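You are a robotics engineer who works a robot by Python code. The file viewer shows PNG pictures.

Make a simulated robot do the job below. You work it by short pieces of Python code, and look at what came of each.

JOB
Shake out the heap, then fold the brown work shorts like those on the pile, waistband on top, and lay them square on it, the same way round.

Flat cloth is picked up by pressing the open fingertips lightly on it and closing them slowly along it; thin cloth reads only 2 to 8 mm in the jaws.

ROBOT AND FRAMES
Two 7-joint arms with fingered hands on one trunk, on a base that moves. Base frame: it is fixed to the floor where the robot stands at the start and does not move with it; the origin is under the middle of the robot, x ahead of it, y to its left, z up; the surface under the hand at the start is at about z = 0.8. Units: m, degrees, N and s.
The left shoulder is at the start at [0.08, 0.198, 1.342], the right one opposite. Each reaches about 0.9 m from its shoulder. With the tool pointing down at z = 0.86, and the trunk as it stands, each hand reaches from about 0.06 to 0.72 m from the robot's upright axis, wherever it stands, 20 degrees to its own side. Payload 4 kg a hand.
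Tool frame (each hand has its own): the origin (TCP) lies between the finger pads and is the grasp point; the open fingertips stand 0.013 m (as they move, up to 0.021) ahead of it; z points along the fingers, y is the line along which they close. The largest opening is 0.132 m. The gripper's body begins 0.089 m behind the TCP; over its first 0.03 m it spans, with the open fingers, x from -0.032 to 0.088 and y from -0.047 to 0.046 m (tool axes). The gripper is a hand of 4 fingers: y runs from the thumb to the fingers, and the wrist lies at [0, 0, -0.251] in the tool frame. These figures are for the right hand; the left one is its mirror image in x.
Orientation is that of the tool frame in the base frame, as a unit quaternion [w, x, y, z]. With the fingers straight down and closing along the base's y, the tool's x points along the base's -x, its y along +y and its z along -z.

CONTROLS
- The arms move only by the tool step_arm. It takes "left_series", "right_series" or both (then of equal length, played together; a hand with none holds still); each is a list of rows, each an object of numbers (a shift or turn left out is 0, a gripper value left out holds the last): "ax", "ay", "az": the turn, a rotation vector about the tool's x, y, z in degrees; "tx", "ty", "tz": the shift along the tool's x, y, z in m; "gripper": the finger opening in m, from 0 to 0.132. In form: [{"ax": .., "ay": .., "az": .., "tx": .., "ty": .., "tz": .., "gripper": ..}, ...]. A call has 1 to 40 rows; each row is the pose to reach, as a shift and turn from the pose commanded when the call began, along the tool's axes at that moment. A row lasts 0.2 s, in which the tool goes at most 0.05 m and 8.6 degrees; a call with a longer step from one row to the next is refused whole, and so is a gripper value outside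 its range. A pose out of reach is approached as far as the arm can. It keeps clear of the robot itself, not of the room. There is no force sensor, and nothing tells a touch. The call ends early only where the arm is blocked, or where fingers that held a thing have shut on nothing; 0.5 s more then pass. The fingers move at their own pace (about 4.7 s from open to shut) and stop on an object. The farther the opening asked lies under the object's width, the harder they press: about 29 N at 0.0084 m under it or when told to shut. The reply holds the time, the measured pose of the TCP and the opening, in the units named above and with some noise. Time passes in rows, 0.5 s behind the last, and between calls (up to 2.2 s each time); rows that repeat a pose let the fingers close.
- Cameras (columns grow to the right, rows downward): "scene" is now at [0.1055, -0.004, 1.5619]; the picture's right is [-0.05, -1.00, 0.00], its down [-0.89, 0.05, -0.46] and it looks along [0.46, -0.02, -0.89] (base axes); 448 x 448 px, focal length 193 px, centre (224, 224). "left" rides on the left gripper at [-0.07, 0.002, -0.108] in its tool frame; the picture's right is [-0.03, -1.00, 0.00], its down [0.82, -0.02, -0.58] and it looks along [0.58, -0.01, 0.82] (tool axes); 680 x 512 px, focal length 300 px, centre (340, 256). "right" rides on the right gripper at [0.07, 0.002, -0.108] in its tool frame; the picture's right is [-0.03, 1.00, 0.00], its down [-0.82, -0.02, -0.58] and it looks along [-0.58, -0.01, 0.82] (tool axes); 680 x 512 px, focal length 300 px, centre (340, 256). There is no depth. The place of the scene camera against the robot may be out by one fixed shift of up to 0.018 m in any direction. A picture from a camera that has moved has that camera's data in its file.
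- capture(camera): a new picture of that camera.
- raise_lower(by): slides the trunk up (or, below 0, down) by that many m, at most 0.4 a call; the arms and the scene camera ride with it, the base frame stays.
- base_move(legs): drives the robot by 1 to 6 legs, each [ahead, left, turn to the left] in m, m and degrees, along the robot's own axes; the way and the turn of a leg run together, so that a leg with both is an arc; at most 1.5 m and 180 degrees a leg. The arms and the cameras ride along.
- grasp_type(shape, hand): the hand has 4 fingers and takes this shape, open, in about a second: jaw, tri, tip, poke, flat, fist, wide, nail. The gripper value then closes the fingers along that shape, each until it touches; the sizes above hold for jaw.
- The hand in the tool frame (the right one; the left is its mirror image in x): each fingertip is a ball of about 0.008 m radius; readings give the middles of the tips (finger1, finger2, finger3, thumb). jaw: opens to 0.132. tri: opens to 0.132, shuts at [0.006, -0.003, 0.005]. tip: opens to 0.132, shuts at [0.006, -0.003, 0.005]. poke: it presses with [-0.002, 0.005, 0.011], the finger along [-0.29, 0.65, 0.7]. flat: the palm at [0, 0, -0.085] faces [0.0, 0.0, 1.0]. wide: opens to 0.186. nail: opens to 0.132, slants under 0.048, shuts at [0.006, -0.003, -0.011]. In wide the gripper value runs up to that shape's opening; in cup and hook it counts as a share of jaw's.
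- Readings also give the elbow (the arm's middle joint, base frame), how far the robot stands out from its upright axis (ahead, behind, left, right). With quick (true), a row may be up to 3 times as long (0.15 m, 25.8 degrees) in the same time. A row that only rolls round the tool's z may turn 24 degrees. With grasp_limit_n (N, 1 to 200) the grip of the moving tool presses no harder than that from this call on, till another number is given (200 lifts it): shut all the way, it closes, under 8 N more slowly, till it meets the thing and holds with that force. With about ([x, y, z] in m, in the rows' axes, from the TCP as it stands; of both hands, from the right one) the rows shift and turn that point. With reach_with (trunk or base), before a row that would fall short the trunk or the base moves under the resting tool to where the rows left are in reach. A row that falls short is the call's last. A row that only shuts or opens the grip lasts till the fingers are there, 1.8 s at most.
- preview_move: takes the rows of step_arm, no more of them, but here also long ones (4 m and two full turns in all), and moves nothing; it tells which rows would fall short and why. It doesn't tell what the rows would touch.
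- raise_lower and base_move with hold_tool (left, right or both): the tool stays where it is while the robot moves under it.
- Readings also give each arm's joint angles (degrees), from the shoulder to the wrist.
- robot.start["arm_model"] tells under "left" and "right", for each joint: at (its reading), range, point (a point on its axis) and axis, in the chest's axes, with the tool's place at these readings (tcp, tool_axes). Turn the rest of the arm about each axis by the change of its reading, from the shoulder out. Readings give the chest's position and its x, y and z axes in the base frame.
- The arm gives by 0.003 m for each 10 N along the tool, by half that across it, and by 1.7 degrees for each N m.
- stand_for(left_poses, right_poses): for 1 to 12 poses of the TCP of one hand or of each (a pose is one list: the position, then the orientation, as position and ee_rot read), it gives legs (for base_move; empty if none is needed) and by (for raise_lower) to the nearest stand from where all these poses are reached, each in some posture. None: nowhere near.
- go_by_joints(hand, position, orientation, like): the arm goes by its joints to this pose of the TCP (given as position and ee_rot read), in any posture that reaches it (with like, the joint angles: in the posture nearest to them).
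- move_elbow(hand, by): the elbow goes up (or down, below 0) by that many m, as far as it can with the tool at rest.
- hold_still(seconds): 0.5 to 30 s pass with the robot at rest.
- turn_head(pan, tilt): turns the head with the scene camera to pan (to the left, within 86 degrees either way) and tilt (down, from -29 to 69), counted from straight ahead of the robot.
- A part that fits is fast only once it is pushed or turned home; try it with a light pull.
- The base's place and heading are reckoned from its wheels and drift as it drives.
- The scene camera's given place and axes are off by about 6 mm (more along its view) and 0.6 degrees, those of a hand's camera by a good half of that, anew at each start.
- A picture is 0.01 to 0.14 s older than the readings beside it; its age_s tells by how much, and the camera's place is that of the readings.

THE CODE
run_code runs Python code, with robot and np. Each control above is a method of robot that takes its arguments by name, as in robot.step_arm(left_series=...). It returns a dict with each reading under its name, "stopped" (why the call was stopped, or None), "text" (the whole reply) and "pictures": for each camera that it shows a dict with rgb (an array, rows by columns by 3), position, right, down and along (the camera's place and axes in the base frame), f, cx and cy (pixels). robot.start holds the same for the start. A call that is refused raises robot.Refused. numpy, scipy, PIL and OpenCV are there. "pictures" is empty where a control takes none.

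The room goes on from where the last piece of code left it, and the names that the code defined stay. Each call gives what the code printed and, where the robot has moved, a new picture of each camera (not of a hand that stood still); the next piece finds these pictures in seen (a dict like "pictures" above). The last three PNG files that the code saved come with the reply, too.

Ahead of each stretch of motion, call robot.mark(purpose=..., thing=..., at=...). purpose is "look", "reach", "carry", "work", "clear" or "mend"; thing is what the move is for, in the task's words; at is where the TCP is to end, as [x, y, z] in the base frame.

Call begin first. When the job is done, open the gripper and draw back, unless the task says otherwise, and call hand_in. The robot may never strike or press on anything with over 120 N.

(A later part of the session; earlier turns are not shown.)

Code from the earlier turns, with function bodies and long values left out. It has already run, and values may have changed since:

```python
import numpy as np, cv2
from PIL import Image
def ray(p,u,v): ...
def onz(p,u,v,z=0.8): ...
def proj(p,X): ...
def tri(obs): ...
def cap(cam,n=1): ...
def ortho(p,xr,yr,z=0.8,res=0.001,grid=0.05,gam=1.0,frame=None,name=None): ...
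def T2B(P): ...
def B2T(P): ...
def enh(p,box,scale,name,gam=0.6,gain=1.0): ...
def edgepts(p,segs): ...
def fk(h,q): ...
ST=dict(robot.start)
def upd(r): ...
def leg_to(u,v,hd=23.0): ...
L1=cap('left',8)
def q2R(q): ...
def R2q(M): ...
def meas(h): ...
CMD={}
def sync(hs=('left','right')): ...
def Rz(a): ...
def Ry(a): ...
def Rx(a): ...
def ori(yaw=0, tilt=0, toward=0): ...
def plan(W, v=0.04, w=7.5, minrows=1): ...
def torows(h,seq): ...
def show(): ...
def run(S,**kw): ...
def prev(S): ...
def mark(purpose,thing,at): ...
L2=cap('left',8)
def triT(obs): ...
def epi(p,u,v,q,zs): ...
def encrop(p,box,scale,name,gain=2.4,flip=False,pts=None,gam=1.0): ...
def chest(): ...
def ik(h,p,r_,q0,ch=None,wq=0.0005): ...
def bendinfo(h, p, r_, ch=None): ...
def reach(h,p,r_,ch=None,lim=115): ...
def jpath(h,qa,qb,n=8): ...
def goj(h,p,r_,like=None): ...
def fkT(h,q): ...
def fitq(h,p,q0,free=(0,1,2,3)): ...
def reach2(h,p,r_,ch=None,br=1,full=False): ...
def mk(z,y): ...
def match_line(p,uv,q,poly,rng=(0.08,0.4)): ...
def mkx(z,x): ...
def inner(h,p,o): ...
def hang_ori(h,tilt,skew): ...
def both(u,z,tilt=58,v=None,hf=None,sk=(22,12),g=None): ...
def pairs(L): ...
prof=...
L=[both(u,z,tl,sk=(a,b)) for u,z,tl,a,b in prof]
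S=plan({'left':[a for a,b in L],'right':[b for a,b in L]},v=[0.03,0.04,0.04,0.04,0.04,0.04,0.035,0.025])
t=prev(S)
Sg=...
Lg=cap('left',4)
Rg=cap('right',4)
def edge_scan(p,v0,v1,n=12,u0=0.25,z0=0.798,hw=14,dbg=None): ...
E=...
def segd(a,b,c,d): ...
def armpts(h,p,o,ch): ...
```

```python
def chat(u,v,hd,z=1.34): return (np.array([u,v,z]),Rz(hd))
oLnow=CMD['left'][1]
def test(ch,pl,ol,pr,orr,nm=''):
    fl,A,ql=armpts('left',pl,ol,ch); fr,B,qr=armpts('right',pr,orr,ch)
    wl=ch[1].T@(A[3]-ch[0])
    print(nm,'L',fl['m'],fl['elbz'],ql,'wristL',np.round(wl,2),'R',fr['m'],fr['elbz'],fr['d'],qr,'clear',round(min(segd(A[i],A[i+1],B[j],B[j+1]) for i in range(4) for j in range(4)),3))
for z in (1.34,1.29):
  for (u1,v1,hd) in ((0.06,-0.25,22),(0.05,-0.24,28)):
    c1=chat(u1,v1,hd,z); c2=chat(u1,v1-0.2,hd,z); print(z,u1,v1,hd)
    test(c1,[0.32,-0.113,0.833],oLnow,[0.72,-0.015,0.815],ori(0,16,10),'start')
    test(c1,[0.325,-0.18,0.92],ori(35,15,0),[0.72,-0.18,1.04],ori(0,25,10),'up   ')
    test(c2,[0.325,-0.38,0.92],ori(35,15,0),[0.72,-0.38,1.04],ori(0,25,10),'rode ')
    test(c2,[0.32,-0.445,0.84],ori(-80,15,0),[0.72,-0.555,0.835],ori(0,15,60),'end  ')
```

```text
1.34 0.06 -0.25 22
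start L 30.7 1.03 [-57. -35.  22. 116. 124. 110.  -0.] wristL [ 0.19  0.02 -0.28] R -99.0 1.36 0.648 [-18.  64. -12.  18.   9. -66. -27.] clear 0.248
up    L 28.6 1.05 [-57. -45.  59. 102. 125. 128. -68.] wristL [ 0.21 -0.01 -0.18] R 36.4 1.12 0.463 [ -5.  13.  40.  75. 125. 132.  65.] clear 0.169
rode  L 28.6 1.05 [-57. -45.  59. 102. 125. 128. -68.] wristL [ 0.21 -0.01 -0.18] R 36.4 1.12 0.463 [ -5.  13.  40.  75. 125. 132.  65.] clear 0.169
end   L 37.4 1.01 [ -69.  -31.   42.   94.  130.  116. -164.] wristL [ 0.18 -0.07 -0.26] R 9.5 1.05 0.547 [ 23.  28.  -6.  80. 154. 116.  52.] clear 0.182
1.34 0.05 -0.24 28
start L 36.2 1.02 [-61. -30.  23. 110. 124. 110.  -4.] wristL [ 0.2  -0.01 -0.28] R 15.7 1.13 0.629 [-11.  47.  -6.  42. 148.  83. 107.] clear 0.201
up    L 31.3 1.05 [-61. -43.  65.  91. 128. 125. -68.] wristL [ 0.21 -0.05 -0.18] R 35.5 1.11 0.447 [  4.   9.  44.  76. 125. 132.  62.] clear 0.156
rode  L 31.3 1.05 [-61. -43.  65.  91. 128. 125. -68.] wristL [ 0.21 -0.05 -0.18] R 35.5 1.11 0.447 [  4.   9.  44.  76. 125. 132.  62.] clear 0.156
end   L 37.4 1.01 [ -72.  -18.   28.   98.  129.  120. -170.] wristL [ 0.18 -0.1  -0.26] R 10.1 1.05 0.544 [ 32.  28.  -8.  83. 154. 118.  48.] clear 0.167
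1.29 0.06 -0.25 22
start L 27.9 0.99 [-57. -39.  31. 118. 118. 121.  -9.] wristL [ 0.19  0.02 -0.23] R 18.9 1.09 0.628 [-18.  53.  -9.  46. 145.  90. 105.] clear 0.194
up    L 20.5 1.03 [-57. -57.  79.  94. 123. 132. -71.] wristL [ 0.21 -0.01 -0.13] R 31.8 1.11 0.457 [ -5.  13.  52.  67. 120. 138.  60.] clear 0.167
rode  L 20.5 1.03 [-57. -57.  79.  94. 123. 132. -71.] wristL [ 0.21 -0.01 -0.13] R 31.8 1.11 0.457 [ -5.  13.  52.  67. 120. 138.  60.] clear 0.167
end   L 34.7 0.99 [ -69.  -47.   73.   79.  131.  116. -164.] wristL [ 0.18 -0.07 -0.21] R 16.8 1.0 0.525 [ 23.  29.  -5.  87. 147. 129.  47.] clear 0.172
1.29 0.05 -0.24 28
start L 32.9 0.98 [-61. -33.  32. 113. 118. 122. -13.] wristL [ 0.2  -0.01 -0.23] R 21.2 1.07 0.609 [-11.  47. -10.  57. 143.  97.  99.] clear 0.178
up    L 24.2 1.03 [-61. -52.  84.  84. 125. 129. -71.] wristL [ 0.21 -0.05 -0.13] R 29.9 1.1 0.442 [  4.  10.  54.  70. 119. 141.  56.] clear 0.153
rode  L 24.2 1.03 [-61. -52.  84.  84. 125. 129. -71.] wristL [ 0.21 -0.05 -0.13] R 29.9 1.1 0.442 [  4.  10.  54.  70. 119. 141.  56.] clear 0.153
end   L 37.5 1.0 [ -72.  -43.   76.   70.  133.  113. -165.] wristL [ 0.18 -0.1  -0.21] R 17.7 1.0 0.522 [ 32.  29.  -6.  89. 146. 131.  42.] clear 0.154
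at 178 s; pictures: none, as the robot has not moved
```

```python
sync()
pR,oRn=CMD['right']
mark('clear','right corner of the waistband',pR+[0,-0.07,0.03])
r=run({'right':[(pR,oRn,0.065)]}); print(ST['right_width'],ST['right_fingertips'])
tg=np.array([0.70,-0.55,0.90])
S=plan({'right':[(pR+[-0.012,-0.055,0.006],oRn,0.065),(pR+[0.02,-0.11,0.06],ori(70,18,0),0.05),(tg,ori(0,12,-15),0.05)]},v=[0.025,0.03,0.04]); t=prev(S); print(len(S['right']),t)
if t.startswith('every') and ST['right_width']>0.055:
    mark('reach','curled right hem corner',tg)
    r=run(S); show()
    Rh=cap('right',4); encrop(Rh,(180,60,500,330),4,'r.png',gain=2.0,flip=True)
```

```text
0.0649 [[0.0176, 0.04, 0.0052], [-0.0177, 0.0408, 0.0048], [-0.0184, -0.0401, 0.005], [0.0193, -0.041, 0.0054]]
17 right hand would fall short: row 3, 4, 5, 6, 7, 8, 9, 10, 11, 12, 13, 14 (row 3: the arm would meet the robot's body; short by 0.011 m and 1.0 degrees; another posture of the arm reaches the last pose; with reach_with the robot looks for a place from which the rows are in reach)
right fingertips at the last pose, as now bent (base frame): [[0.831, -0.202, 0.887], [0.863, -0.187, 0.895], [0.894, -0.261, 0.899], [0.861, -0.277, 0.892]]
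at 180 s; pictures: scene, right
```

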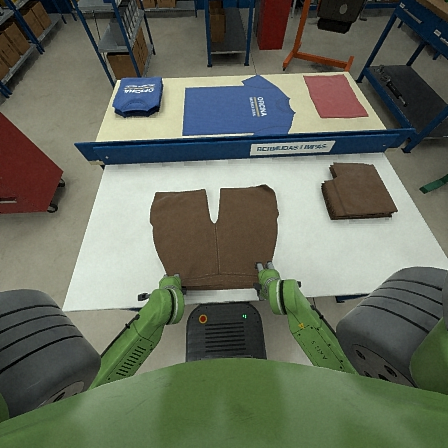

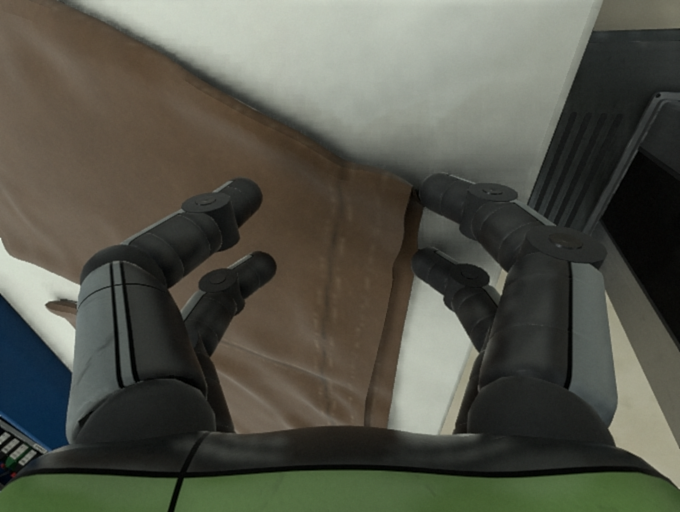

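```python
S=plan({'right':[(pR+[0.005,-0.002,0.045],ori(86,18,0),0.065),([0.47,-0.49,0.92],ori(55,12,-5),0.05),(tg,ori(0,12,-15),0.05)]},v=[0.025,0.04,0.04]); t=prev(S); print(len(S['right']),t)
if t.startswith('every'):
    mark('reach','curled right hem corner',tg)
    r=run(S); show()
    Rh=cap('right',4); encrop(Rh,(180,30,500,300),4,'r.png',gain=2.0,flip=True)
```

```text
14 every row is in reach
right fingertips at the last pose, as now bent (base frame): [[0.831, -0.202, 0.887], [0.863, -0.187, 0.895], [0.894, -0.261, 0.899], [0.861, -0.277, 0.892]]
left [ 0.3222 -0.1143  0.8327] err [ 0.0019  0.0001 -0.0002] z [ 0.37  0.17 -0.91] y [-0.93 -0.   -0.37] w 0.0 q [-40.9, -55.4, 19.0, 128.5, 127.4, 99.3, 13.9] elb [-0.    0.05  1.09]
right [ 0.7023 -0.5495  0.8971] err [ 0.0023  0.0005 -0.0029] z [ 0.2  -0.05 -0.98] y [ 0.01  1.   -0.05] w 0.0484 q [5.0, 22.6, 18.0, 68.1, 137.5, 119.6, 43.3] elb [ 0.35 -0.51  1.08]
t 184.3 chest [ 0.075 -0.29   1.34 ] stopped None
at 184 s; pictures: scene, right, r.png
```

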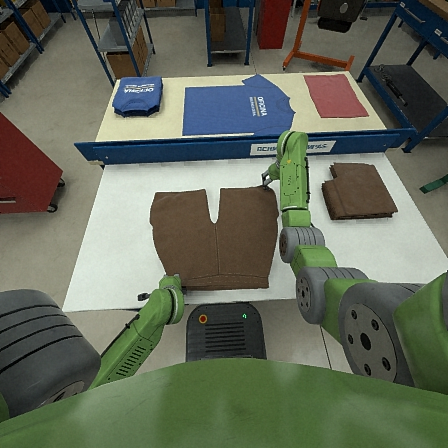

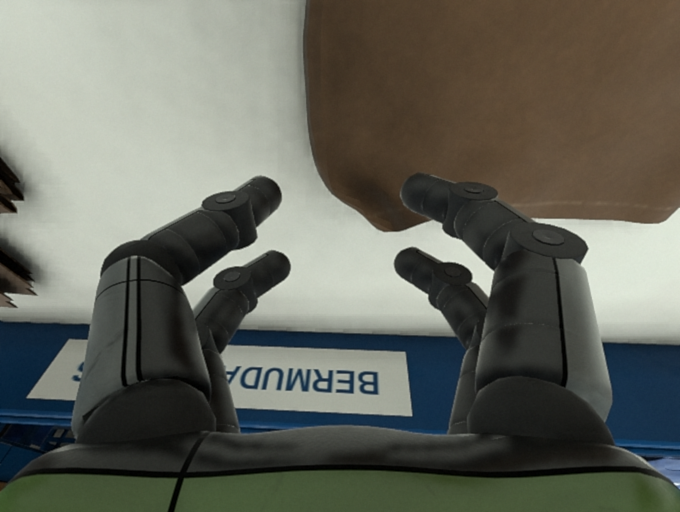

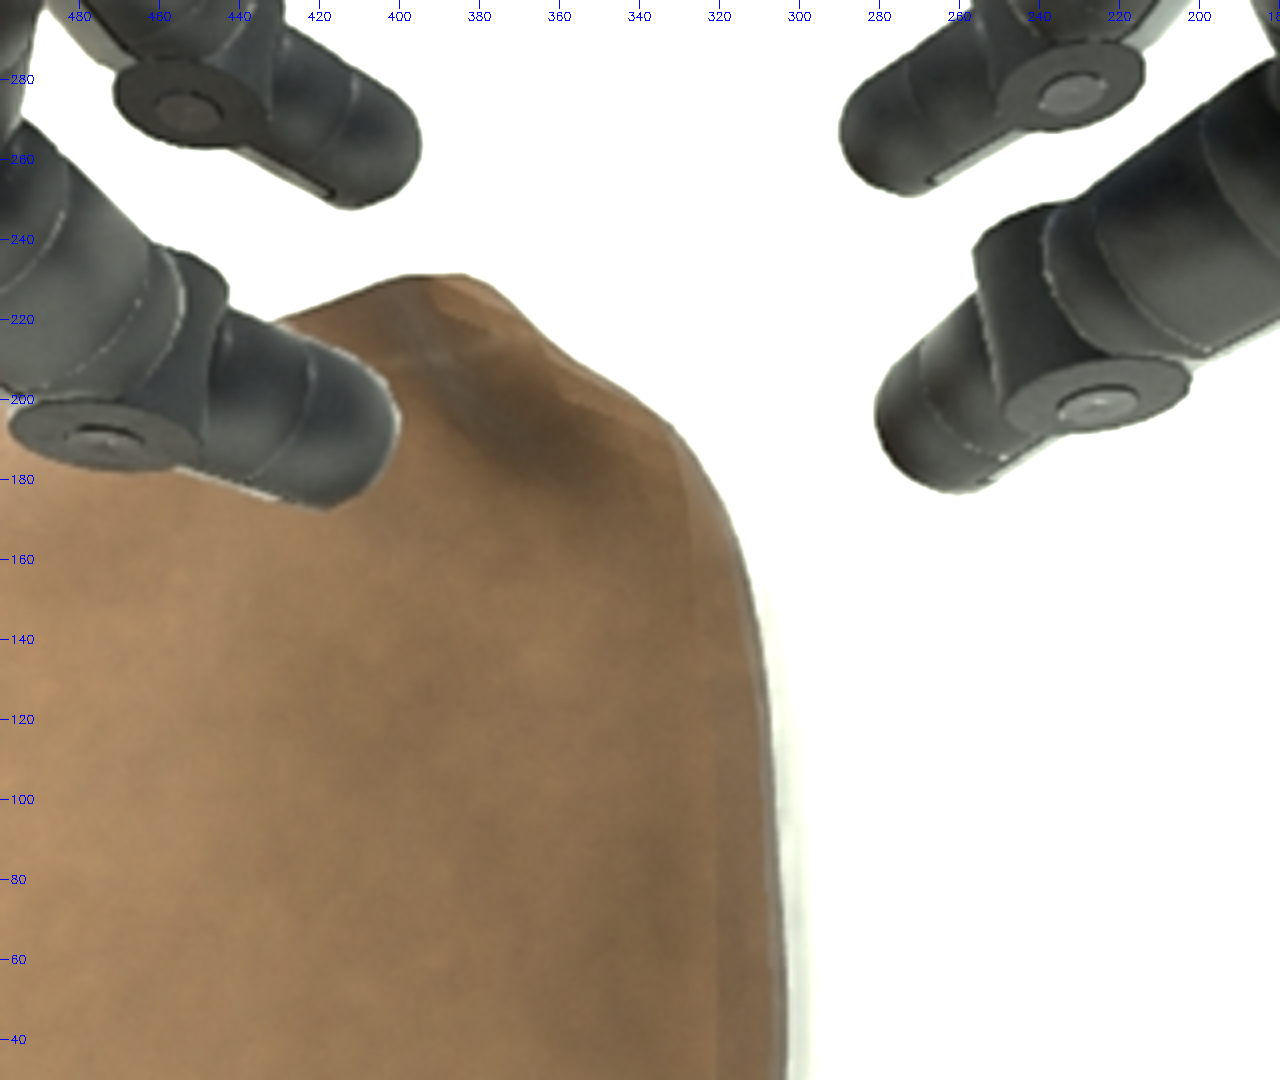

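```python
print('peak',triT([(Sg,265,185),(Rh,386,231)]))
outl=[(250,187.7),(256,186.8),(261,185.5),(265.5,185),(269,188),(273.5,191),(275,196),(276,203)]
for uv in [(420,222),(400,231),(380,230),(360,212),(333,193),(318,172)]: print(uv,match_line(Rh,uv,Sg,outl,rng=(0.1,0.3)))
print('inner corner',triT([(Sg,220.5,188.3),(Rh,664,222)]))
a=ortho(Rh,(0.6,0.82),(-0.62,-0.28),z=0.805,res=0.0004,frame=T2B,gam=0.6,grid=0.02)
b=ortho(Sg,(0.6,0.82),(-0.62,-0.28),z=0.805,res=0.0004,frame=T2B,gam=0.6,grid=0.02)
Image.fromarray(np.vstack([a,b])).save('o.png')
```

```text
peak (array([ 0.7457, -0.5233,  0.838 ]), [[0.1, -0.3], [0.5, -2.2]])
(420, 222) (array([ 0.6997, -0.5151,  0.8852]), np.float64(0.0))
(400, 231) (array([ 0.7279, -0.5184,  0.8599]), np.float64(0.2))
(380, 230) (array([ 0.75  , -0.5272,  0.8345]), np.float64(0.6))
(360, 212) (array([ 0.7492, -0.5408,  0.816 ]), np.float64(0.0))
(333, 193) (array([ 0.7438, -0.5612,  0.8002]), np.float64(0.0))
(318, 172) (array([ 0.7273, -0.5713,  0.7981]), np.float64(0.0))
inner corner (array([ 0.7643, -0.3142,  0.8054]), [[-0.0, -0.2], [0.3, -1.5]])
at 184 s; pictures: o.png
```

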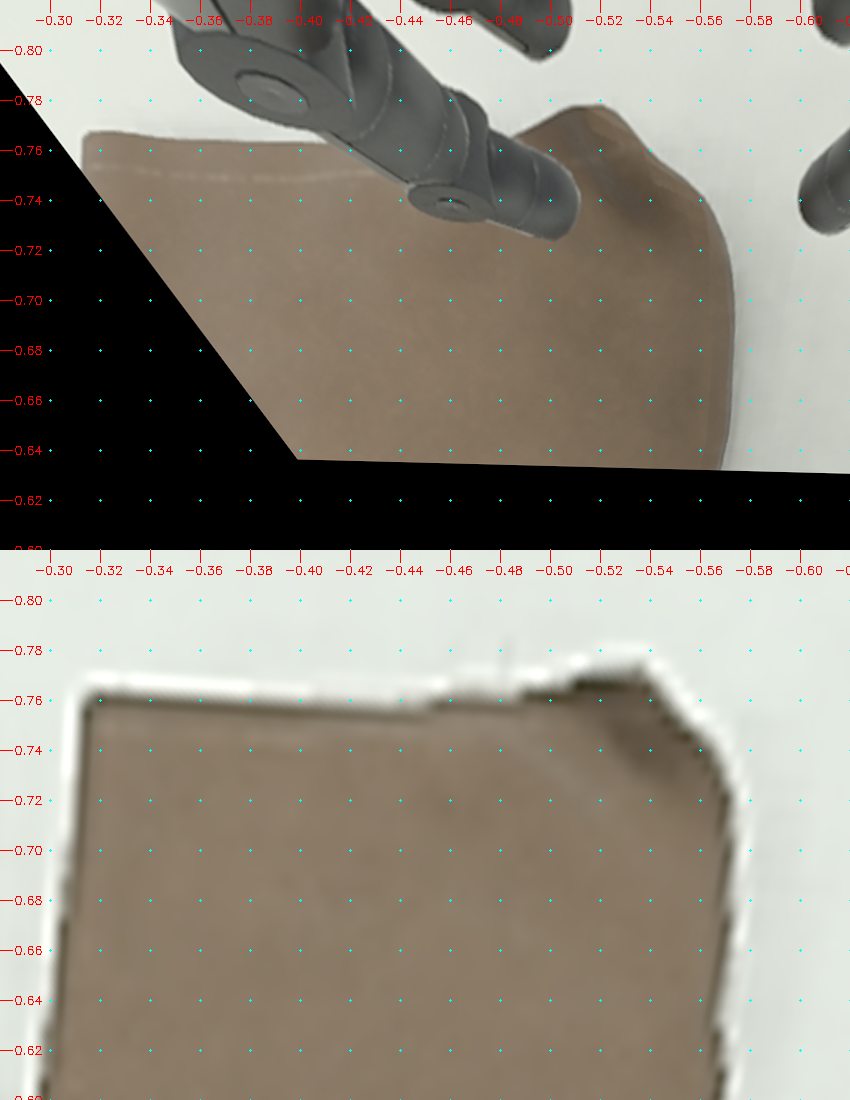

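```python
oS=ori(0,11,-20)
W=[([0.725,-0.475,0.86],oS,0.014),([0.728,-0.475,0.826],oS,0.014),([0.732,-0.53,0.823],oS,0.014),([0.734,-0.59,0.822],oS,0.014),([0.70,-0.585,0.89],ori(0,12,-15),0.05)]
print([round(reach2('right',p,o)) for p,o,g in W])
S=plan({'right':W},v=[0.03,0.02,0.018,0.018,0.03]); t=prev(S); print(len(S['right']),t)
if t.startswith('every'):
    mark('work','smooth the right hem corner',W[3][0])
    r=run(S); show()
    Rh2=cap('right',4); encrop(Rh2,(260,30,580,300),4,'r.png',gain=2.0,flip=True)
```

```text
[24, 20, 18, 15, 26]
14 every row is in reach
right fingertips at the last pose, as now bent (base frame): [[0.847, -0.24, 0.878], [0.88, -0.226, 0.884], [0.905, -0.287, 0.889], [0.871, -0.301, 0.88]]
left [ 0.3216 -0.1143  0.8328] err [ 0.0013  0.0001 -0.0001] z [ 0.37  0.17 -0.91] y [-0.93 -0.   -0.37] w 0.0 q [-40.7, -55.3, 19.0, 128.4, 127.4, 99.3, 13.8] elb [-0.    0.04  1.09]
right [ 0.7022 -0.585   0.8879] err [ 0.0022  0.     -0.0021] z [ 0.2  -0.05 -0.98] y [ 0.01  1.   -0.05] w 0.0504 q [9.0, 23.5, 17.0, 66.2, 140.4, 116.0, 41.6] elb [ 0.35 -0.52  1.08]
t 187.6 chest [ 0.074 -0.29   1.34 ] stopped None
at 188 s; pictures: scene, right, r.png
```

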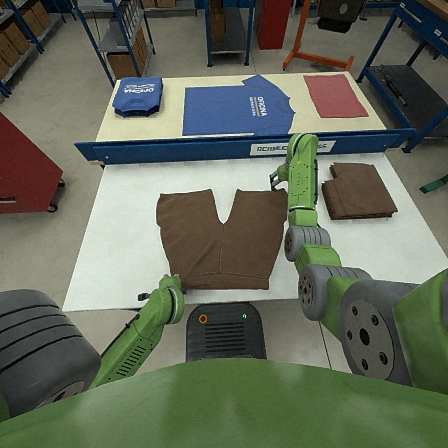

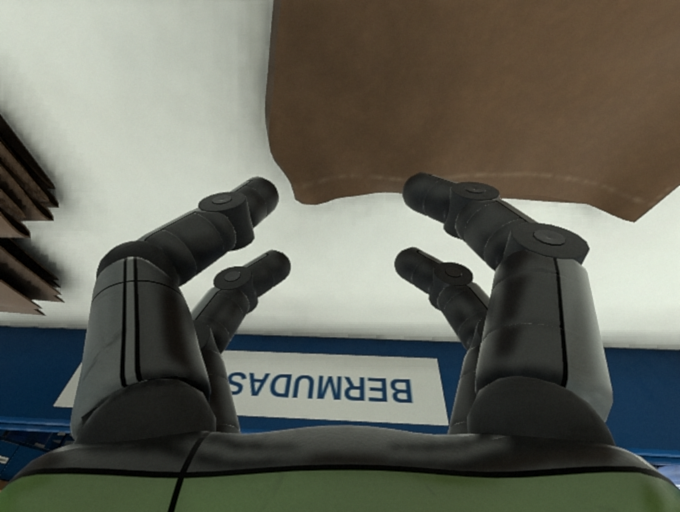

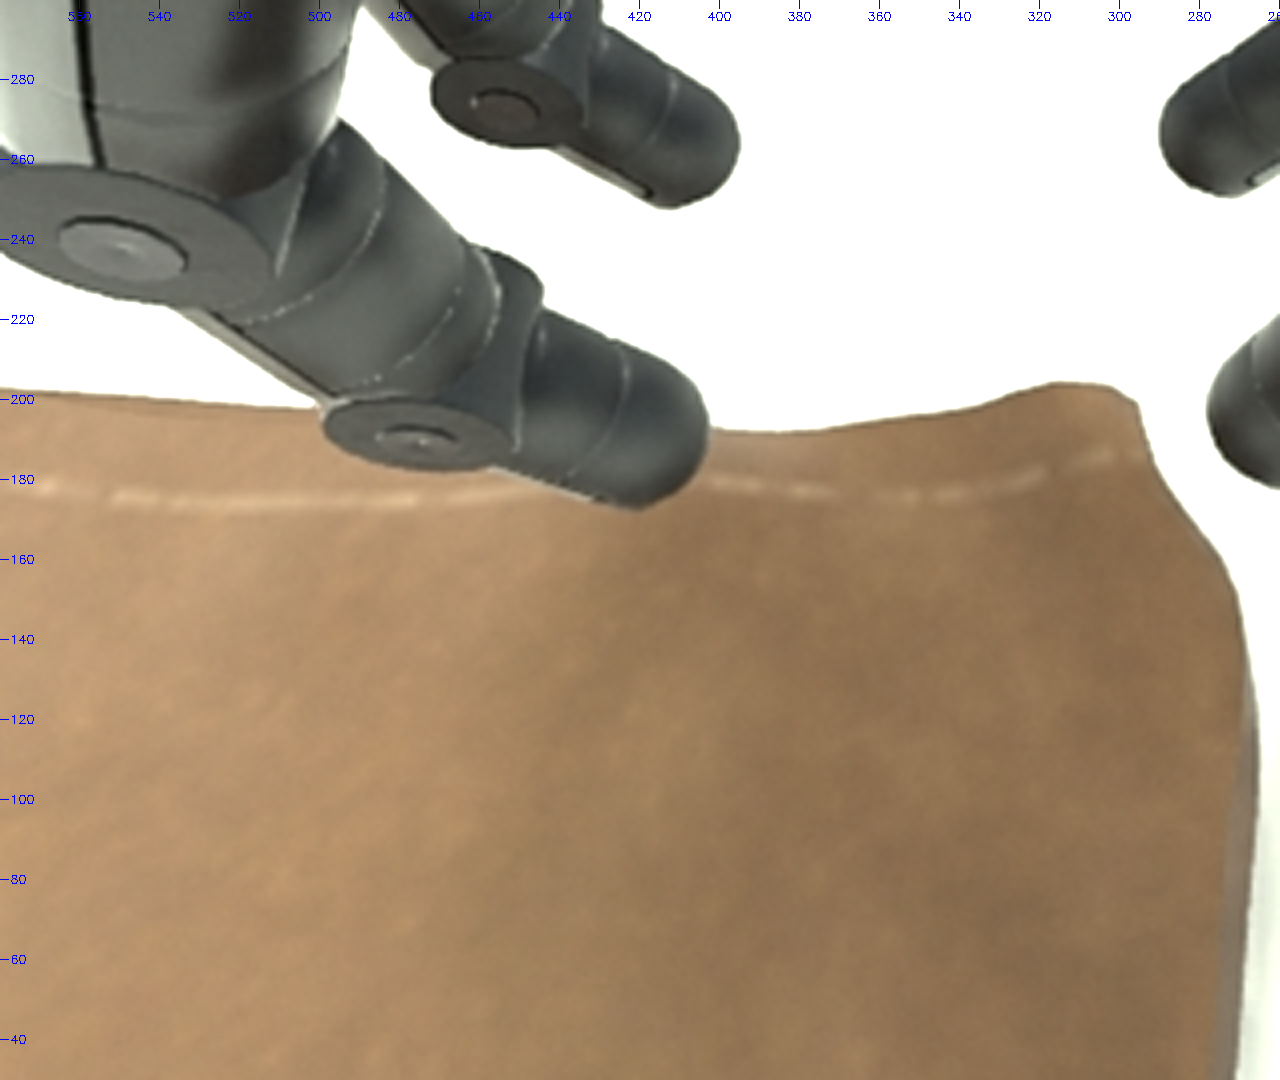

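```python
Si=cap('scene',12); ortho(Si,(0.24,0.85),(-0.7,0.1),z=0.805,res=0.0006,frame=T2B,gam=0.6,name='o.png')
encrop(Si,(150,180,300,295),9,'s.png',gain=2.4)
```

```text
at 188 s; pictures: o.png, s.png
```

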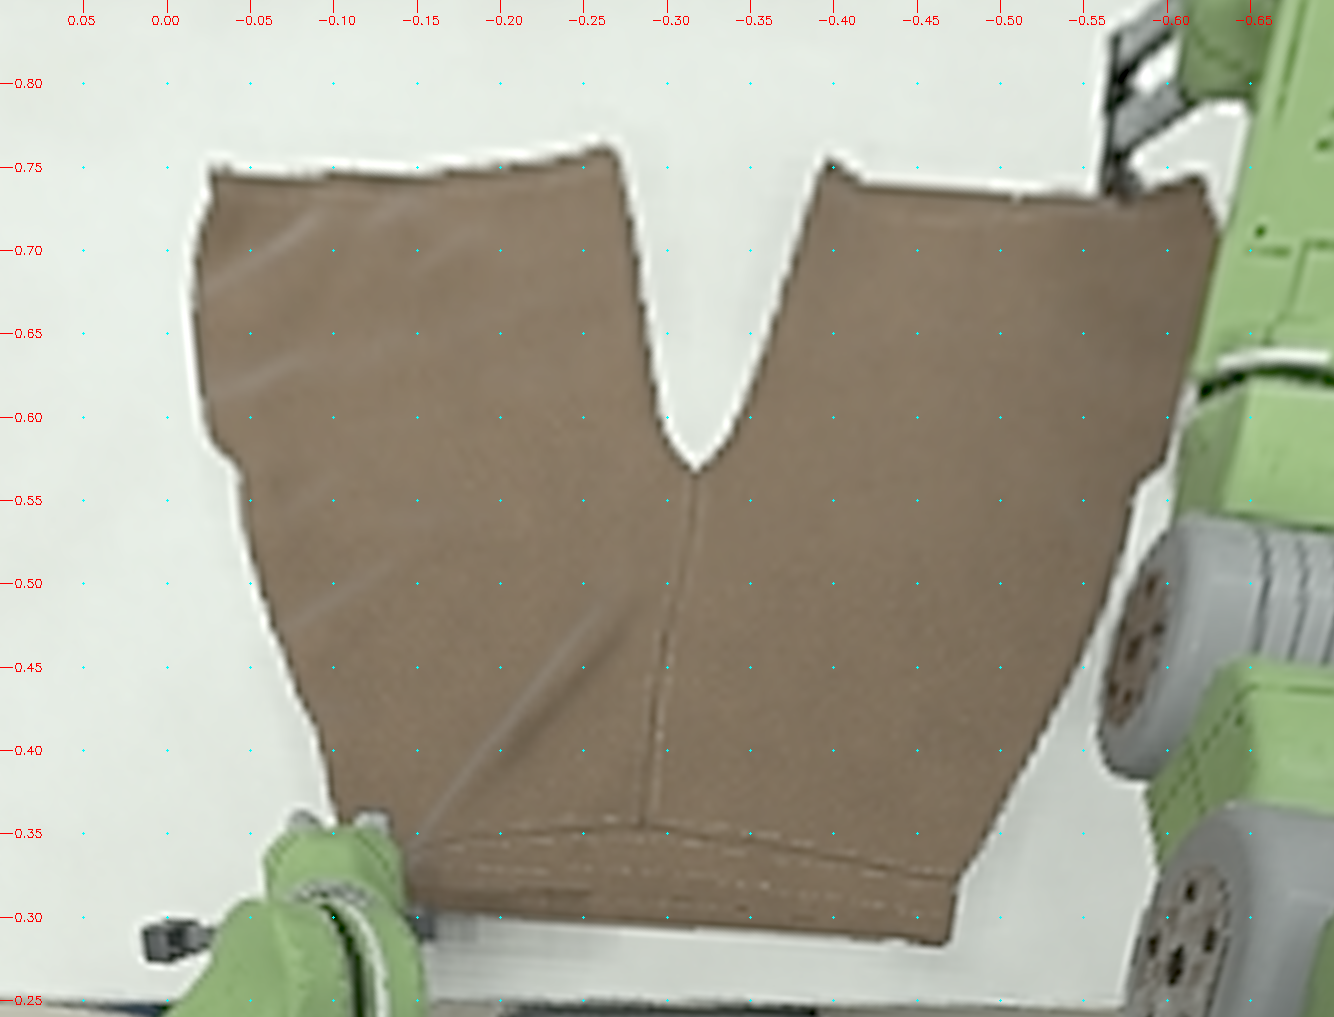

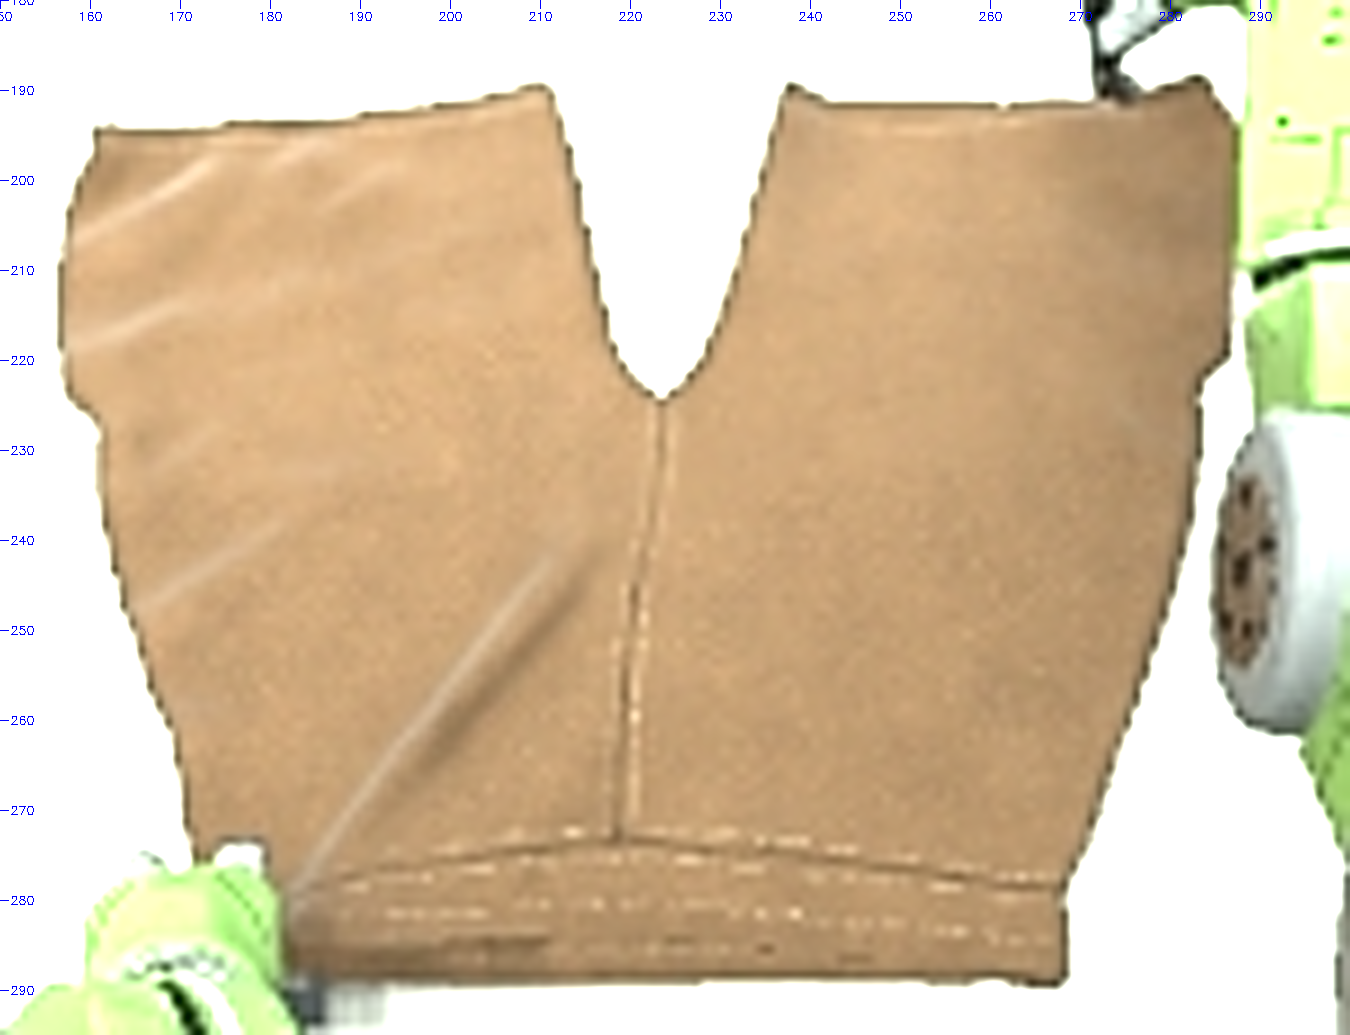

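```python
c1=chat(0.06,-0.245,25)
for tl,tw in ((10,10),(12,0),(15,0),(15,15),(18,10)): print(tl,tw,reach2('right',[0.70,-0.04,0.812],ori(0,tl,tw),c1,full=True))
lg=leg_to(0.06,-0.245,23+25); print(lg)
mark('reach','left hem corner of the brown work shorts',[0.70,-0.04,0.812])
r=upd(robot.base_move(legs=[lg],hold_tool='left')); sync(); show(); print(B2T([*ST['robot x, y, heading'][:2],0]),ST['robot x, y, heading'][2]-23)
```

```text
10 10 {'m': np.float64(15.7), 'q': [-13.0, 45.0, -3.0, 43.0, 148.0, 91.0], 'elbz': np.float64(1.12), 'd': np.float64(0.626)}
12 0 {'m': np.float64(18.7), 'q': [-14.0, 45.0, -5.0, 45.0, 145.0, 91.0], 'elbz': np.float64(1.12), 'd': np.float64(0.624)}
15 0 {'m': np.float64(20.7), 'q': [-15.0, 44.0, -9.0, 52.0, 143.0, 91.0], 'elbz': np.float64(1.1), 'd': np.float64(0.617)}
15 15 {'m': np.float64(16.5), 'q': [-13.0, 38.0, -1.0, 52.0, 147.0, 90.0], 'elbz': np.float64(1.1), 'd': np.float64(0.609)}
18 10 {'m': np.float64(19.1), 'q': [-15.0, 37.0, -3.0, 56.0, 145.0, 89.0], 'elbz': np.float64(1.09), 'd': np.float64(0.604)}
[-0.005792243763953552, 0.04433967696678196, 25.6]
left [ 0.3223 -0.1164  0.8329] err [0. 0. 0.] z [ 0.37  0.17 -0.91] y [-0.93 -0.   -0.37] w 0.0 q [-59.1, -35.3, 26.6, 111.5, 124.3, 109.5, -1.1] elb [-0.02  0.01  1.03]
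right [ 0.7529 -0.2478  0.887 ] err [0. 0. 0.] z [ 0.2   0.04 -0.98] y [-0.42  0.91 -0.05] w 0.0501 q [9.0, 23.4, 17.1, 66.2, 140.2, 116.4, 41.4] elb [ 0.41 -0.34  1.08]
t 191.9 chest [ 0.061 -0.249  1.34 ] stopped None
[ 0.0572361 -0.2498237  0.       ] 24.9
at 192 s; pictures: scene, right
```

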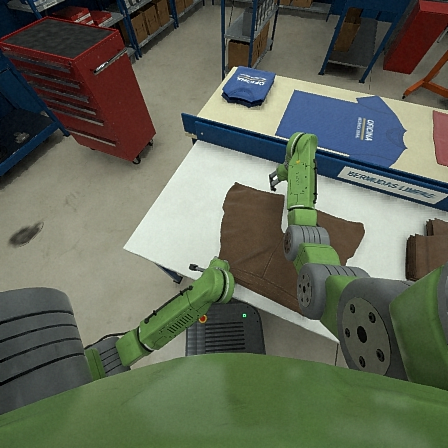

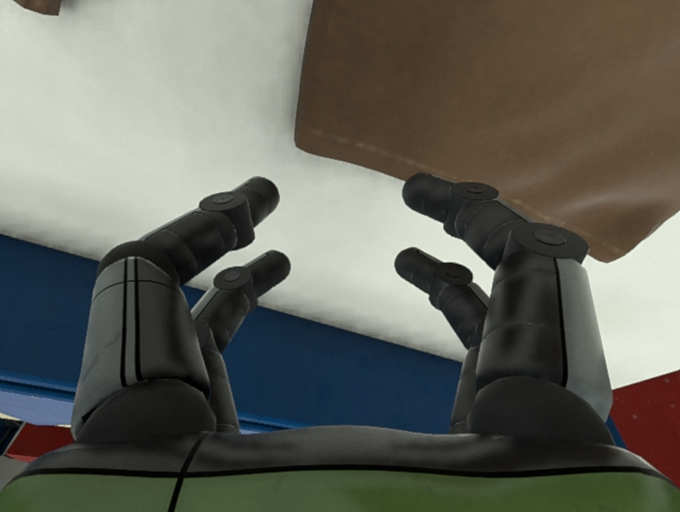

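```python
oH=ori(-6,8,10); gH=np.array([0.70,-0.043,0.813]); pre=gH+[-0.008,0,0.05]
print(reach2('right',gH,oH,full=True))
S=plan({'right':[([0.72,-0.13,0.885],ori(6,10,10),0.055),(pre,oH,0.055),(gH,oH,0.055)]}); print(prev(S))
S=plan({'right':[([0.72,-0.13,0.885],ori(6,10,10),0.055),(pre,oH,0.055)]},v=0.035)
mark('reach','left hem corner of the brown work shorts',gH)
r=run(S); show()
Rj=cap('right',4); Sj=cap('scene',6)
a=ortho(Rj,(0.6,0.80),(-0.16,0.06),z=0.805,res=0.0004,frame=T2B,gam=0.6,grid=0.02)
b=ortho(Sj,(0.6,0.80),(-0.16,0.06),z=0.805,res=0.0004,frame=T2B,gam=0.6,grid=0.02)
Image.fromarray(np.hstack([a,b])).save('o.png')
```

```text
{'m': np.float64(14.8), 'q': [-13.0, 51.0, -9.0, 42.0, 149.0, 91.0], 'elbz': np.float64(1.13), 'd': np.float64(0.632)}
every row is in reach
right fingertips at the last pose, as now bent (base frame): [[0.634, 0.261, 0.808], [0.669, 0.272, 0.813], [0.688, 0.209, 0.81], [0.654, 0.198, 0.805]]
left [ 0.3223 -0.1154  0.8328] err [-0.      0.001  -0.0001] z [ 0.36  0.17 -0.92] y [-0.93 -0.   -0.37] w 0.0 q [-59.1, -35.3, 26.6, 111.5, 124.3, 109.5, -1.1] elb [-0.02  0.01  1.03]
right [ 0.6924 -0.0419  0.8632] err [0.0004 0.0011 0.0002] z [ 0.14  0.03 -0.99] y [0.1  0.99 0.04] w 0.0541 q [-13.3, 40.4, 4.8, 50.5, 142.1, 107.1, 99.7] elb [ 0.41 -0.24  1.12]
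t 194.3 chest [ 0.061 -0.247  1.34 ] stopped None
at 194 s; pictures: scene, right, o.png
```

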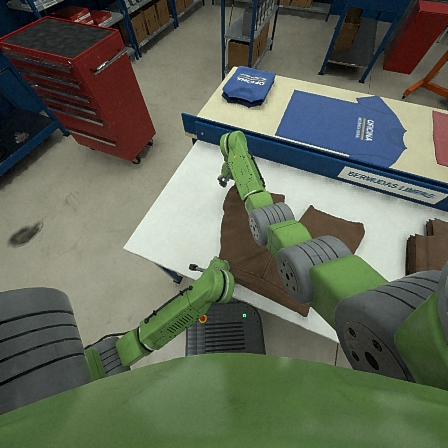

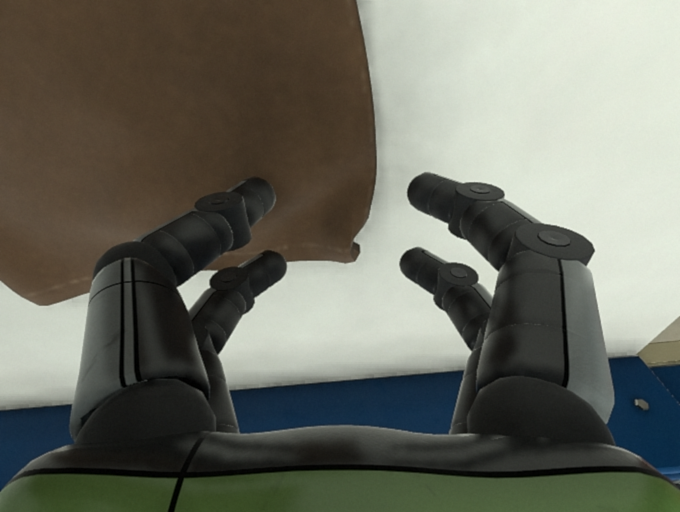

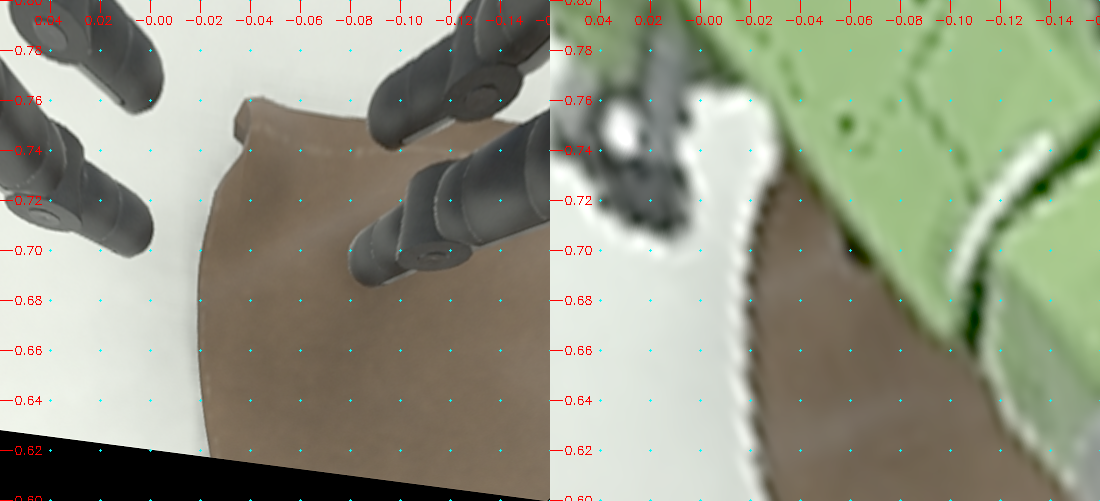

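```python
gH=np.array([0.703,-0.044,0.8135])
S=plan({'right':[(gH,oH,0.055)]},v=0.017)
r=run(S); show(); print(ST['right_fingertips'])
seq=[(gH,oH,float(g)) for g in np.linspace(0.05,0.0,11)]+[(gH,oH,0.0)]
r=run({'right':seq}); show(); print(ST['right_fingertips'])
Rk=cap('right',3); encrop(Rk,(220,90,460,330),5,'r.png',gain=2.2,flip=True)
```

```text
left [ 0.3213 -0.1157  0.833 ] err [-0.001   0.0007  0.0001] z [ 0.37  0.17 -0.91] y [-0.93 -0.   -0.37] w 0.0 q [-59.1, -35.3, 26.6, 111.4, 124.3, 109.5, -1.1] elb [-0.02  0.01  1.03]
right [ 0.7031 -0.0428  0.8189] err [0.0001 0.0012 0.0054] z [ 0.13  0.02 -0.99] y [0.1  0.99 0.03] w 0.0545 q [-12.6, 49.5, -3.7, 37.6, 149.0, 91.3, 106.9] elb [ 0.43 -0.23  1.14]
t 195.4 chest [ 0.059 -0.248  1.34 ] stopped None
[[0.0177, 0.0358, 0.0057], [-0.0184, 0.0347, 0.0048], [-0.018, -0.0348, 0.0053], [0.0181, -0.0347, 0.0049]]
left [ 0.322  -0.1157  0.833 ] err [-0.0004  0.0007  0.0001] z [ 0.36  0.17 -0.92] y [-0.93 -0.   -0.37] w 0.0 q [-59.1, -35.3, 26.6, 111.5, 124.3, 109.5, -1.2] elb [-0.02  0.01  1.03]
right [ 0.7029 -0.0434  0.8167] err [-0.0001  0.0006  0.0032] z [ 0.14  0.02 -0.99] y [0.1  0.99 0.04] w 0.0131 q [-12.5, 48.9, -3.5, 38.2, 149.2, 91.3, 106.7] elb [ 0.43 -0.23  1.14]
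t 200.7 chest [ 0.06  -0.248  1.34 ] stopped None
[[0.0184, 0.0046, 0.0013], [-0.0182, 0.0083, 0.0028], [-0.018, -0.0072, 0.002], [0.0185, -0.01, 0.0032]]
at 201 s; pictures: scene, right, r.png
```

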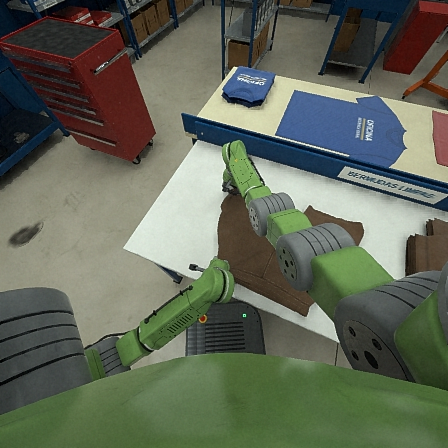

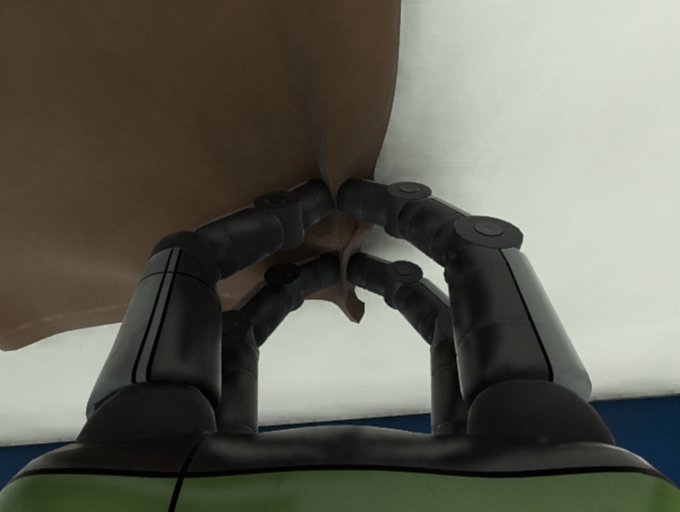

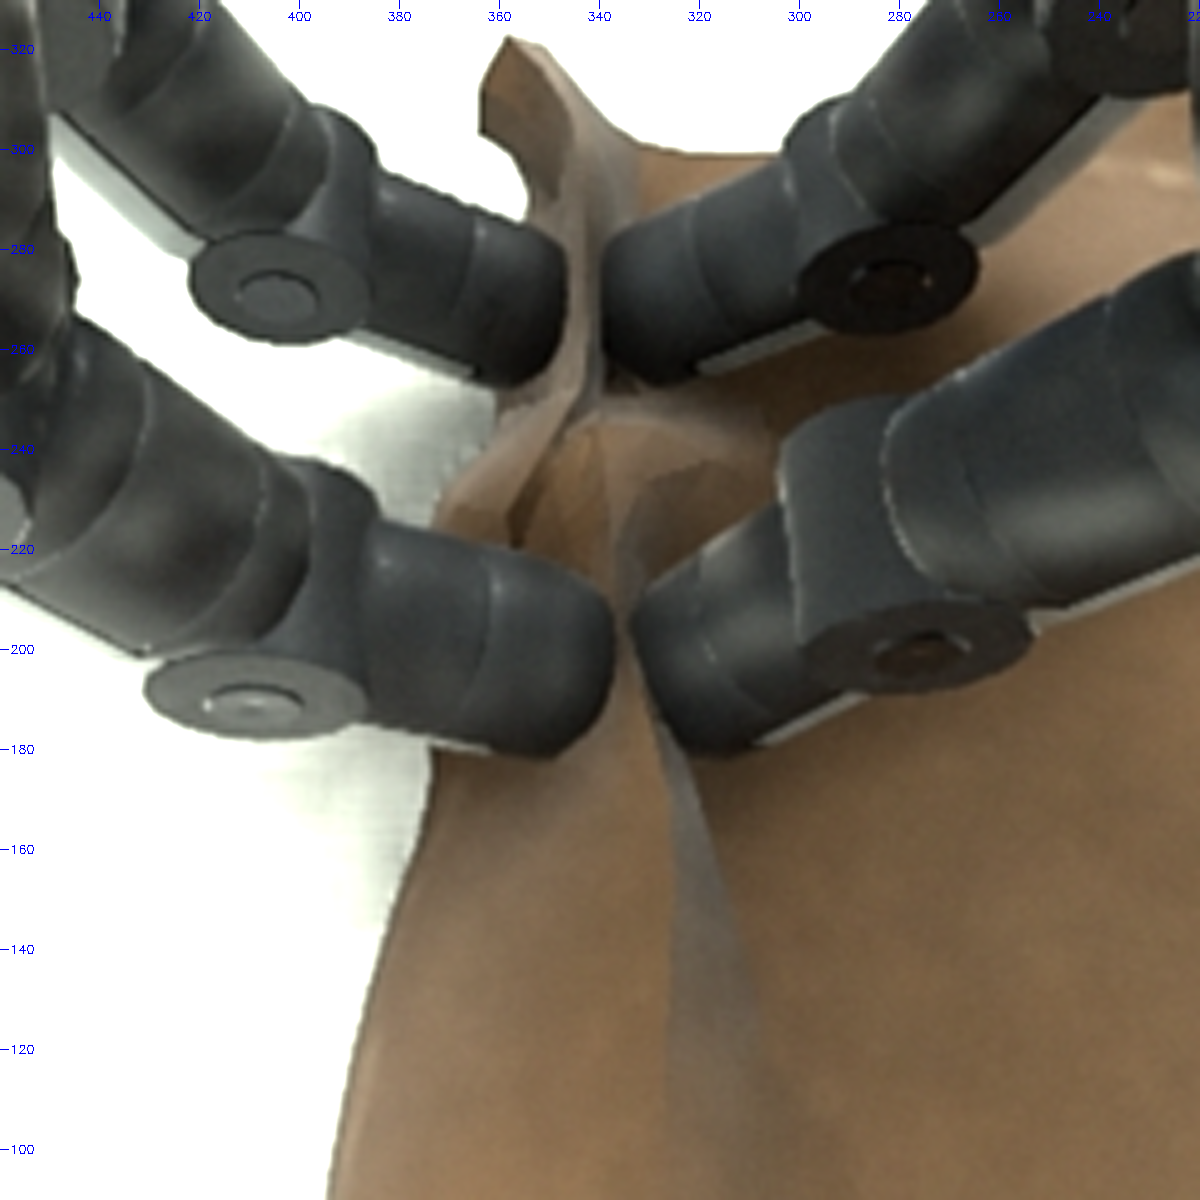

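```python
W={'left':[([0.322,-0.128,0.868],ori(68,22,8),None),([0.32,-0.175,0.915],ori(20,20,0),None)],
   'right':[([0.70,-0.075,0.90],ori(-5,12,5),None),([0.70,-0.20,1.015],ori(0,20,5),None)]}
S=plan(W,v=0.03); t=prev(S); print(len(S['left']),t)
if t.startswith('every'):
    mark('work','fold the brown work shorts leg on leg',[0.70,-0.58,0.84])
    r=run(S); show()
```

```text
10 every row is in reach
left fingertips at the last pose, as now bent (base frame): [[0.369, -0.016, 0.914], [0.345, -0.041, 0.903], [0.356, -0.053, 0.905], [0.38, -0.027, 0.915]]
right fingertips at the last pose, as now bent (base frame): [[0.705, 0.088, 1.009], [0.735, 0.104, 1.021], [0.741, 0.09, 1.02], [0.711, 0.075, 1.007]]
left [ 0.3202 -0.1755  0.9148] err [ 0.0002 -0.0005 -0.0002] z [ 0.34 -0.   -0.94] y [-0.32  0.94 -0.12] w 0.0 q [-61.6, -41.9, 47.7, 110.0, 125.2, 123.4, -79.7] elb [ 0.   -0.    1.05]
right [ 0.6995 -0.1997  1.0153] err [-0.0005  0.0003  0.0003] z [ 0.34  0.04 -0.94] y [-0.01  1.    0.04] w 0.013 q [-0.4, 11.0, 36.6, 81.6, 117.7, 141.9, 56.3] elb [ 0.38 -0.32  1.09]
t 203.2 chest [ 0.06  -0.249  1.34 ] stopped None
at 203 s; pictures: scene, right, left
```

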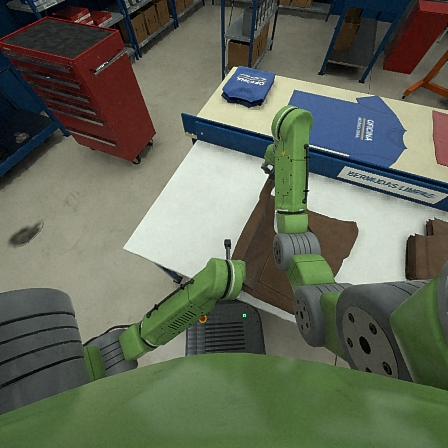

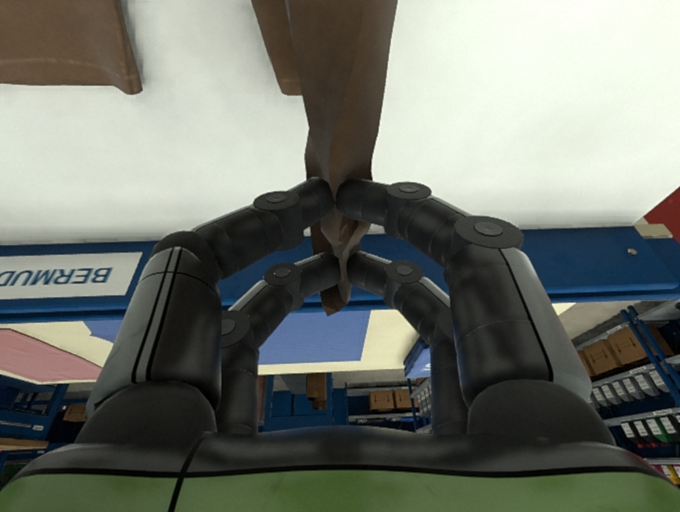

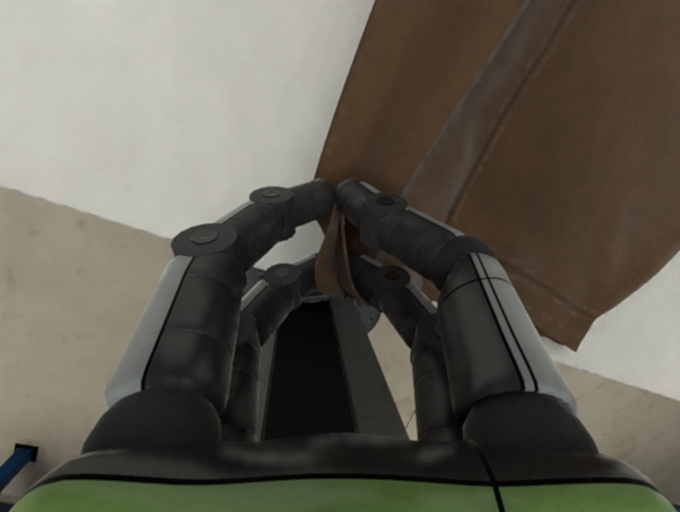

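```python
Sk=cap('scene',6); Rk=cap('right',2); Lk=cap('left',2)
a=ortho(Sk,(0.24,0.85),(-0.7,0.0),z=0.805,res=0.001,frame=T2B,gam=0.6)
b=ortho(Lk,(0.24,0.85),(-0.7,0.0),z=0.805,res=0.001,frame=T2B,gam=0.6)
c=ortho(Rk,(0.24,0.85),(-0.7,0.0),z=0.805,res=0.001,frame=T2B,gam=0.6)
Image.fromarray(np.vstack([np.hstack([a,b]),np.hstack([c,c*0])])).save('o.png')
```

```text
at 204 s; pictures: o.png
```

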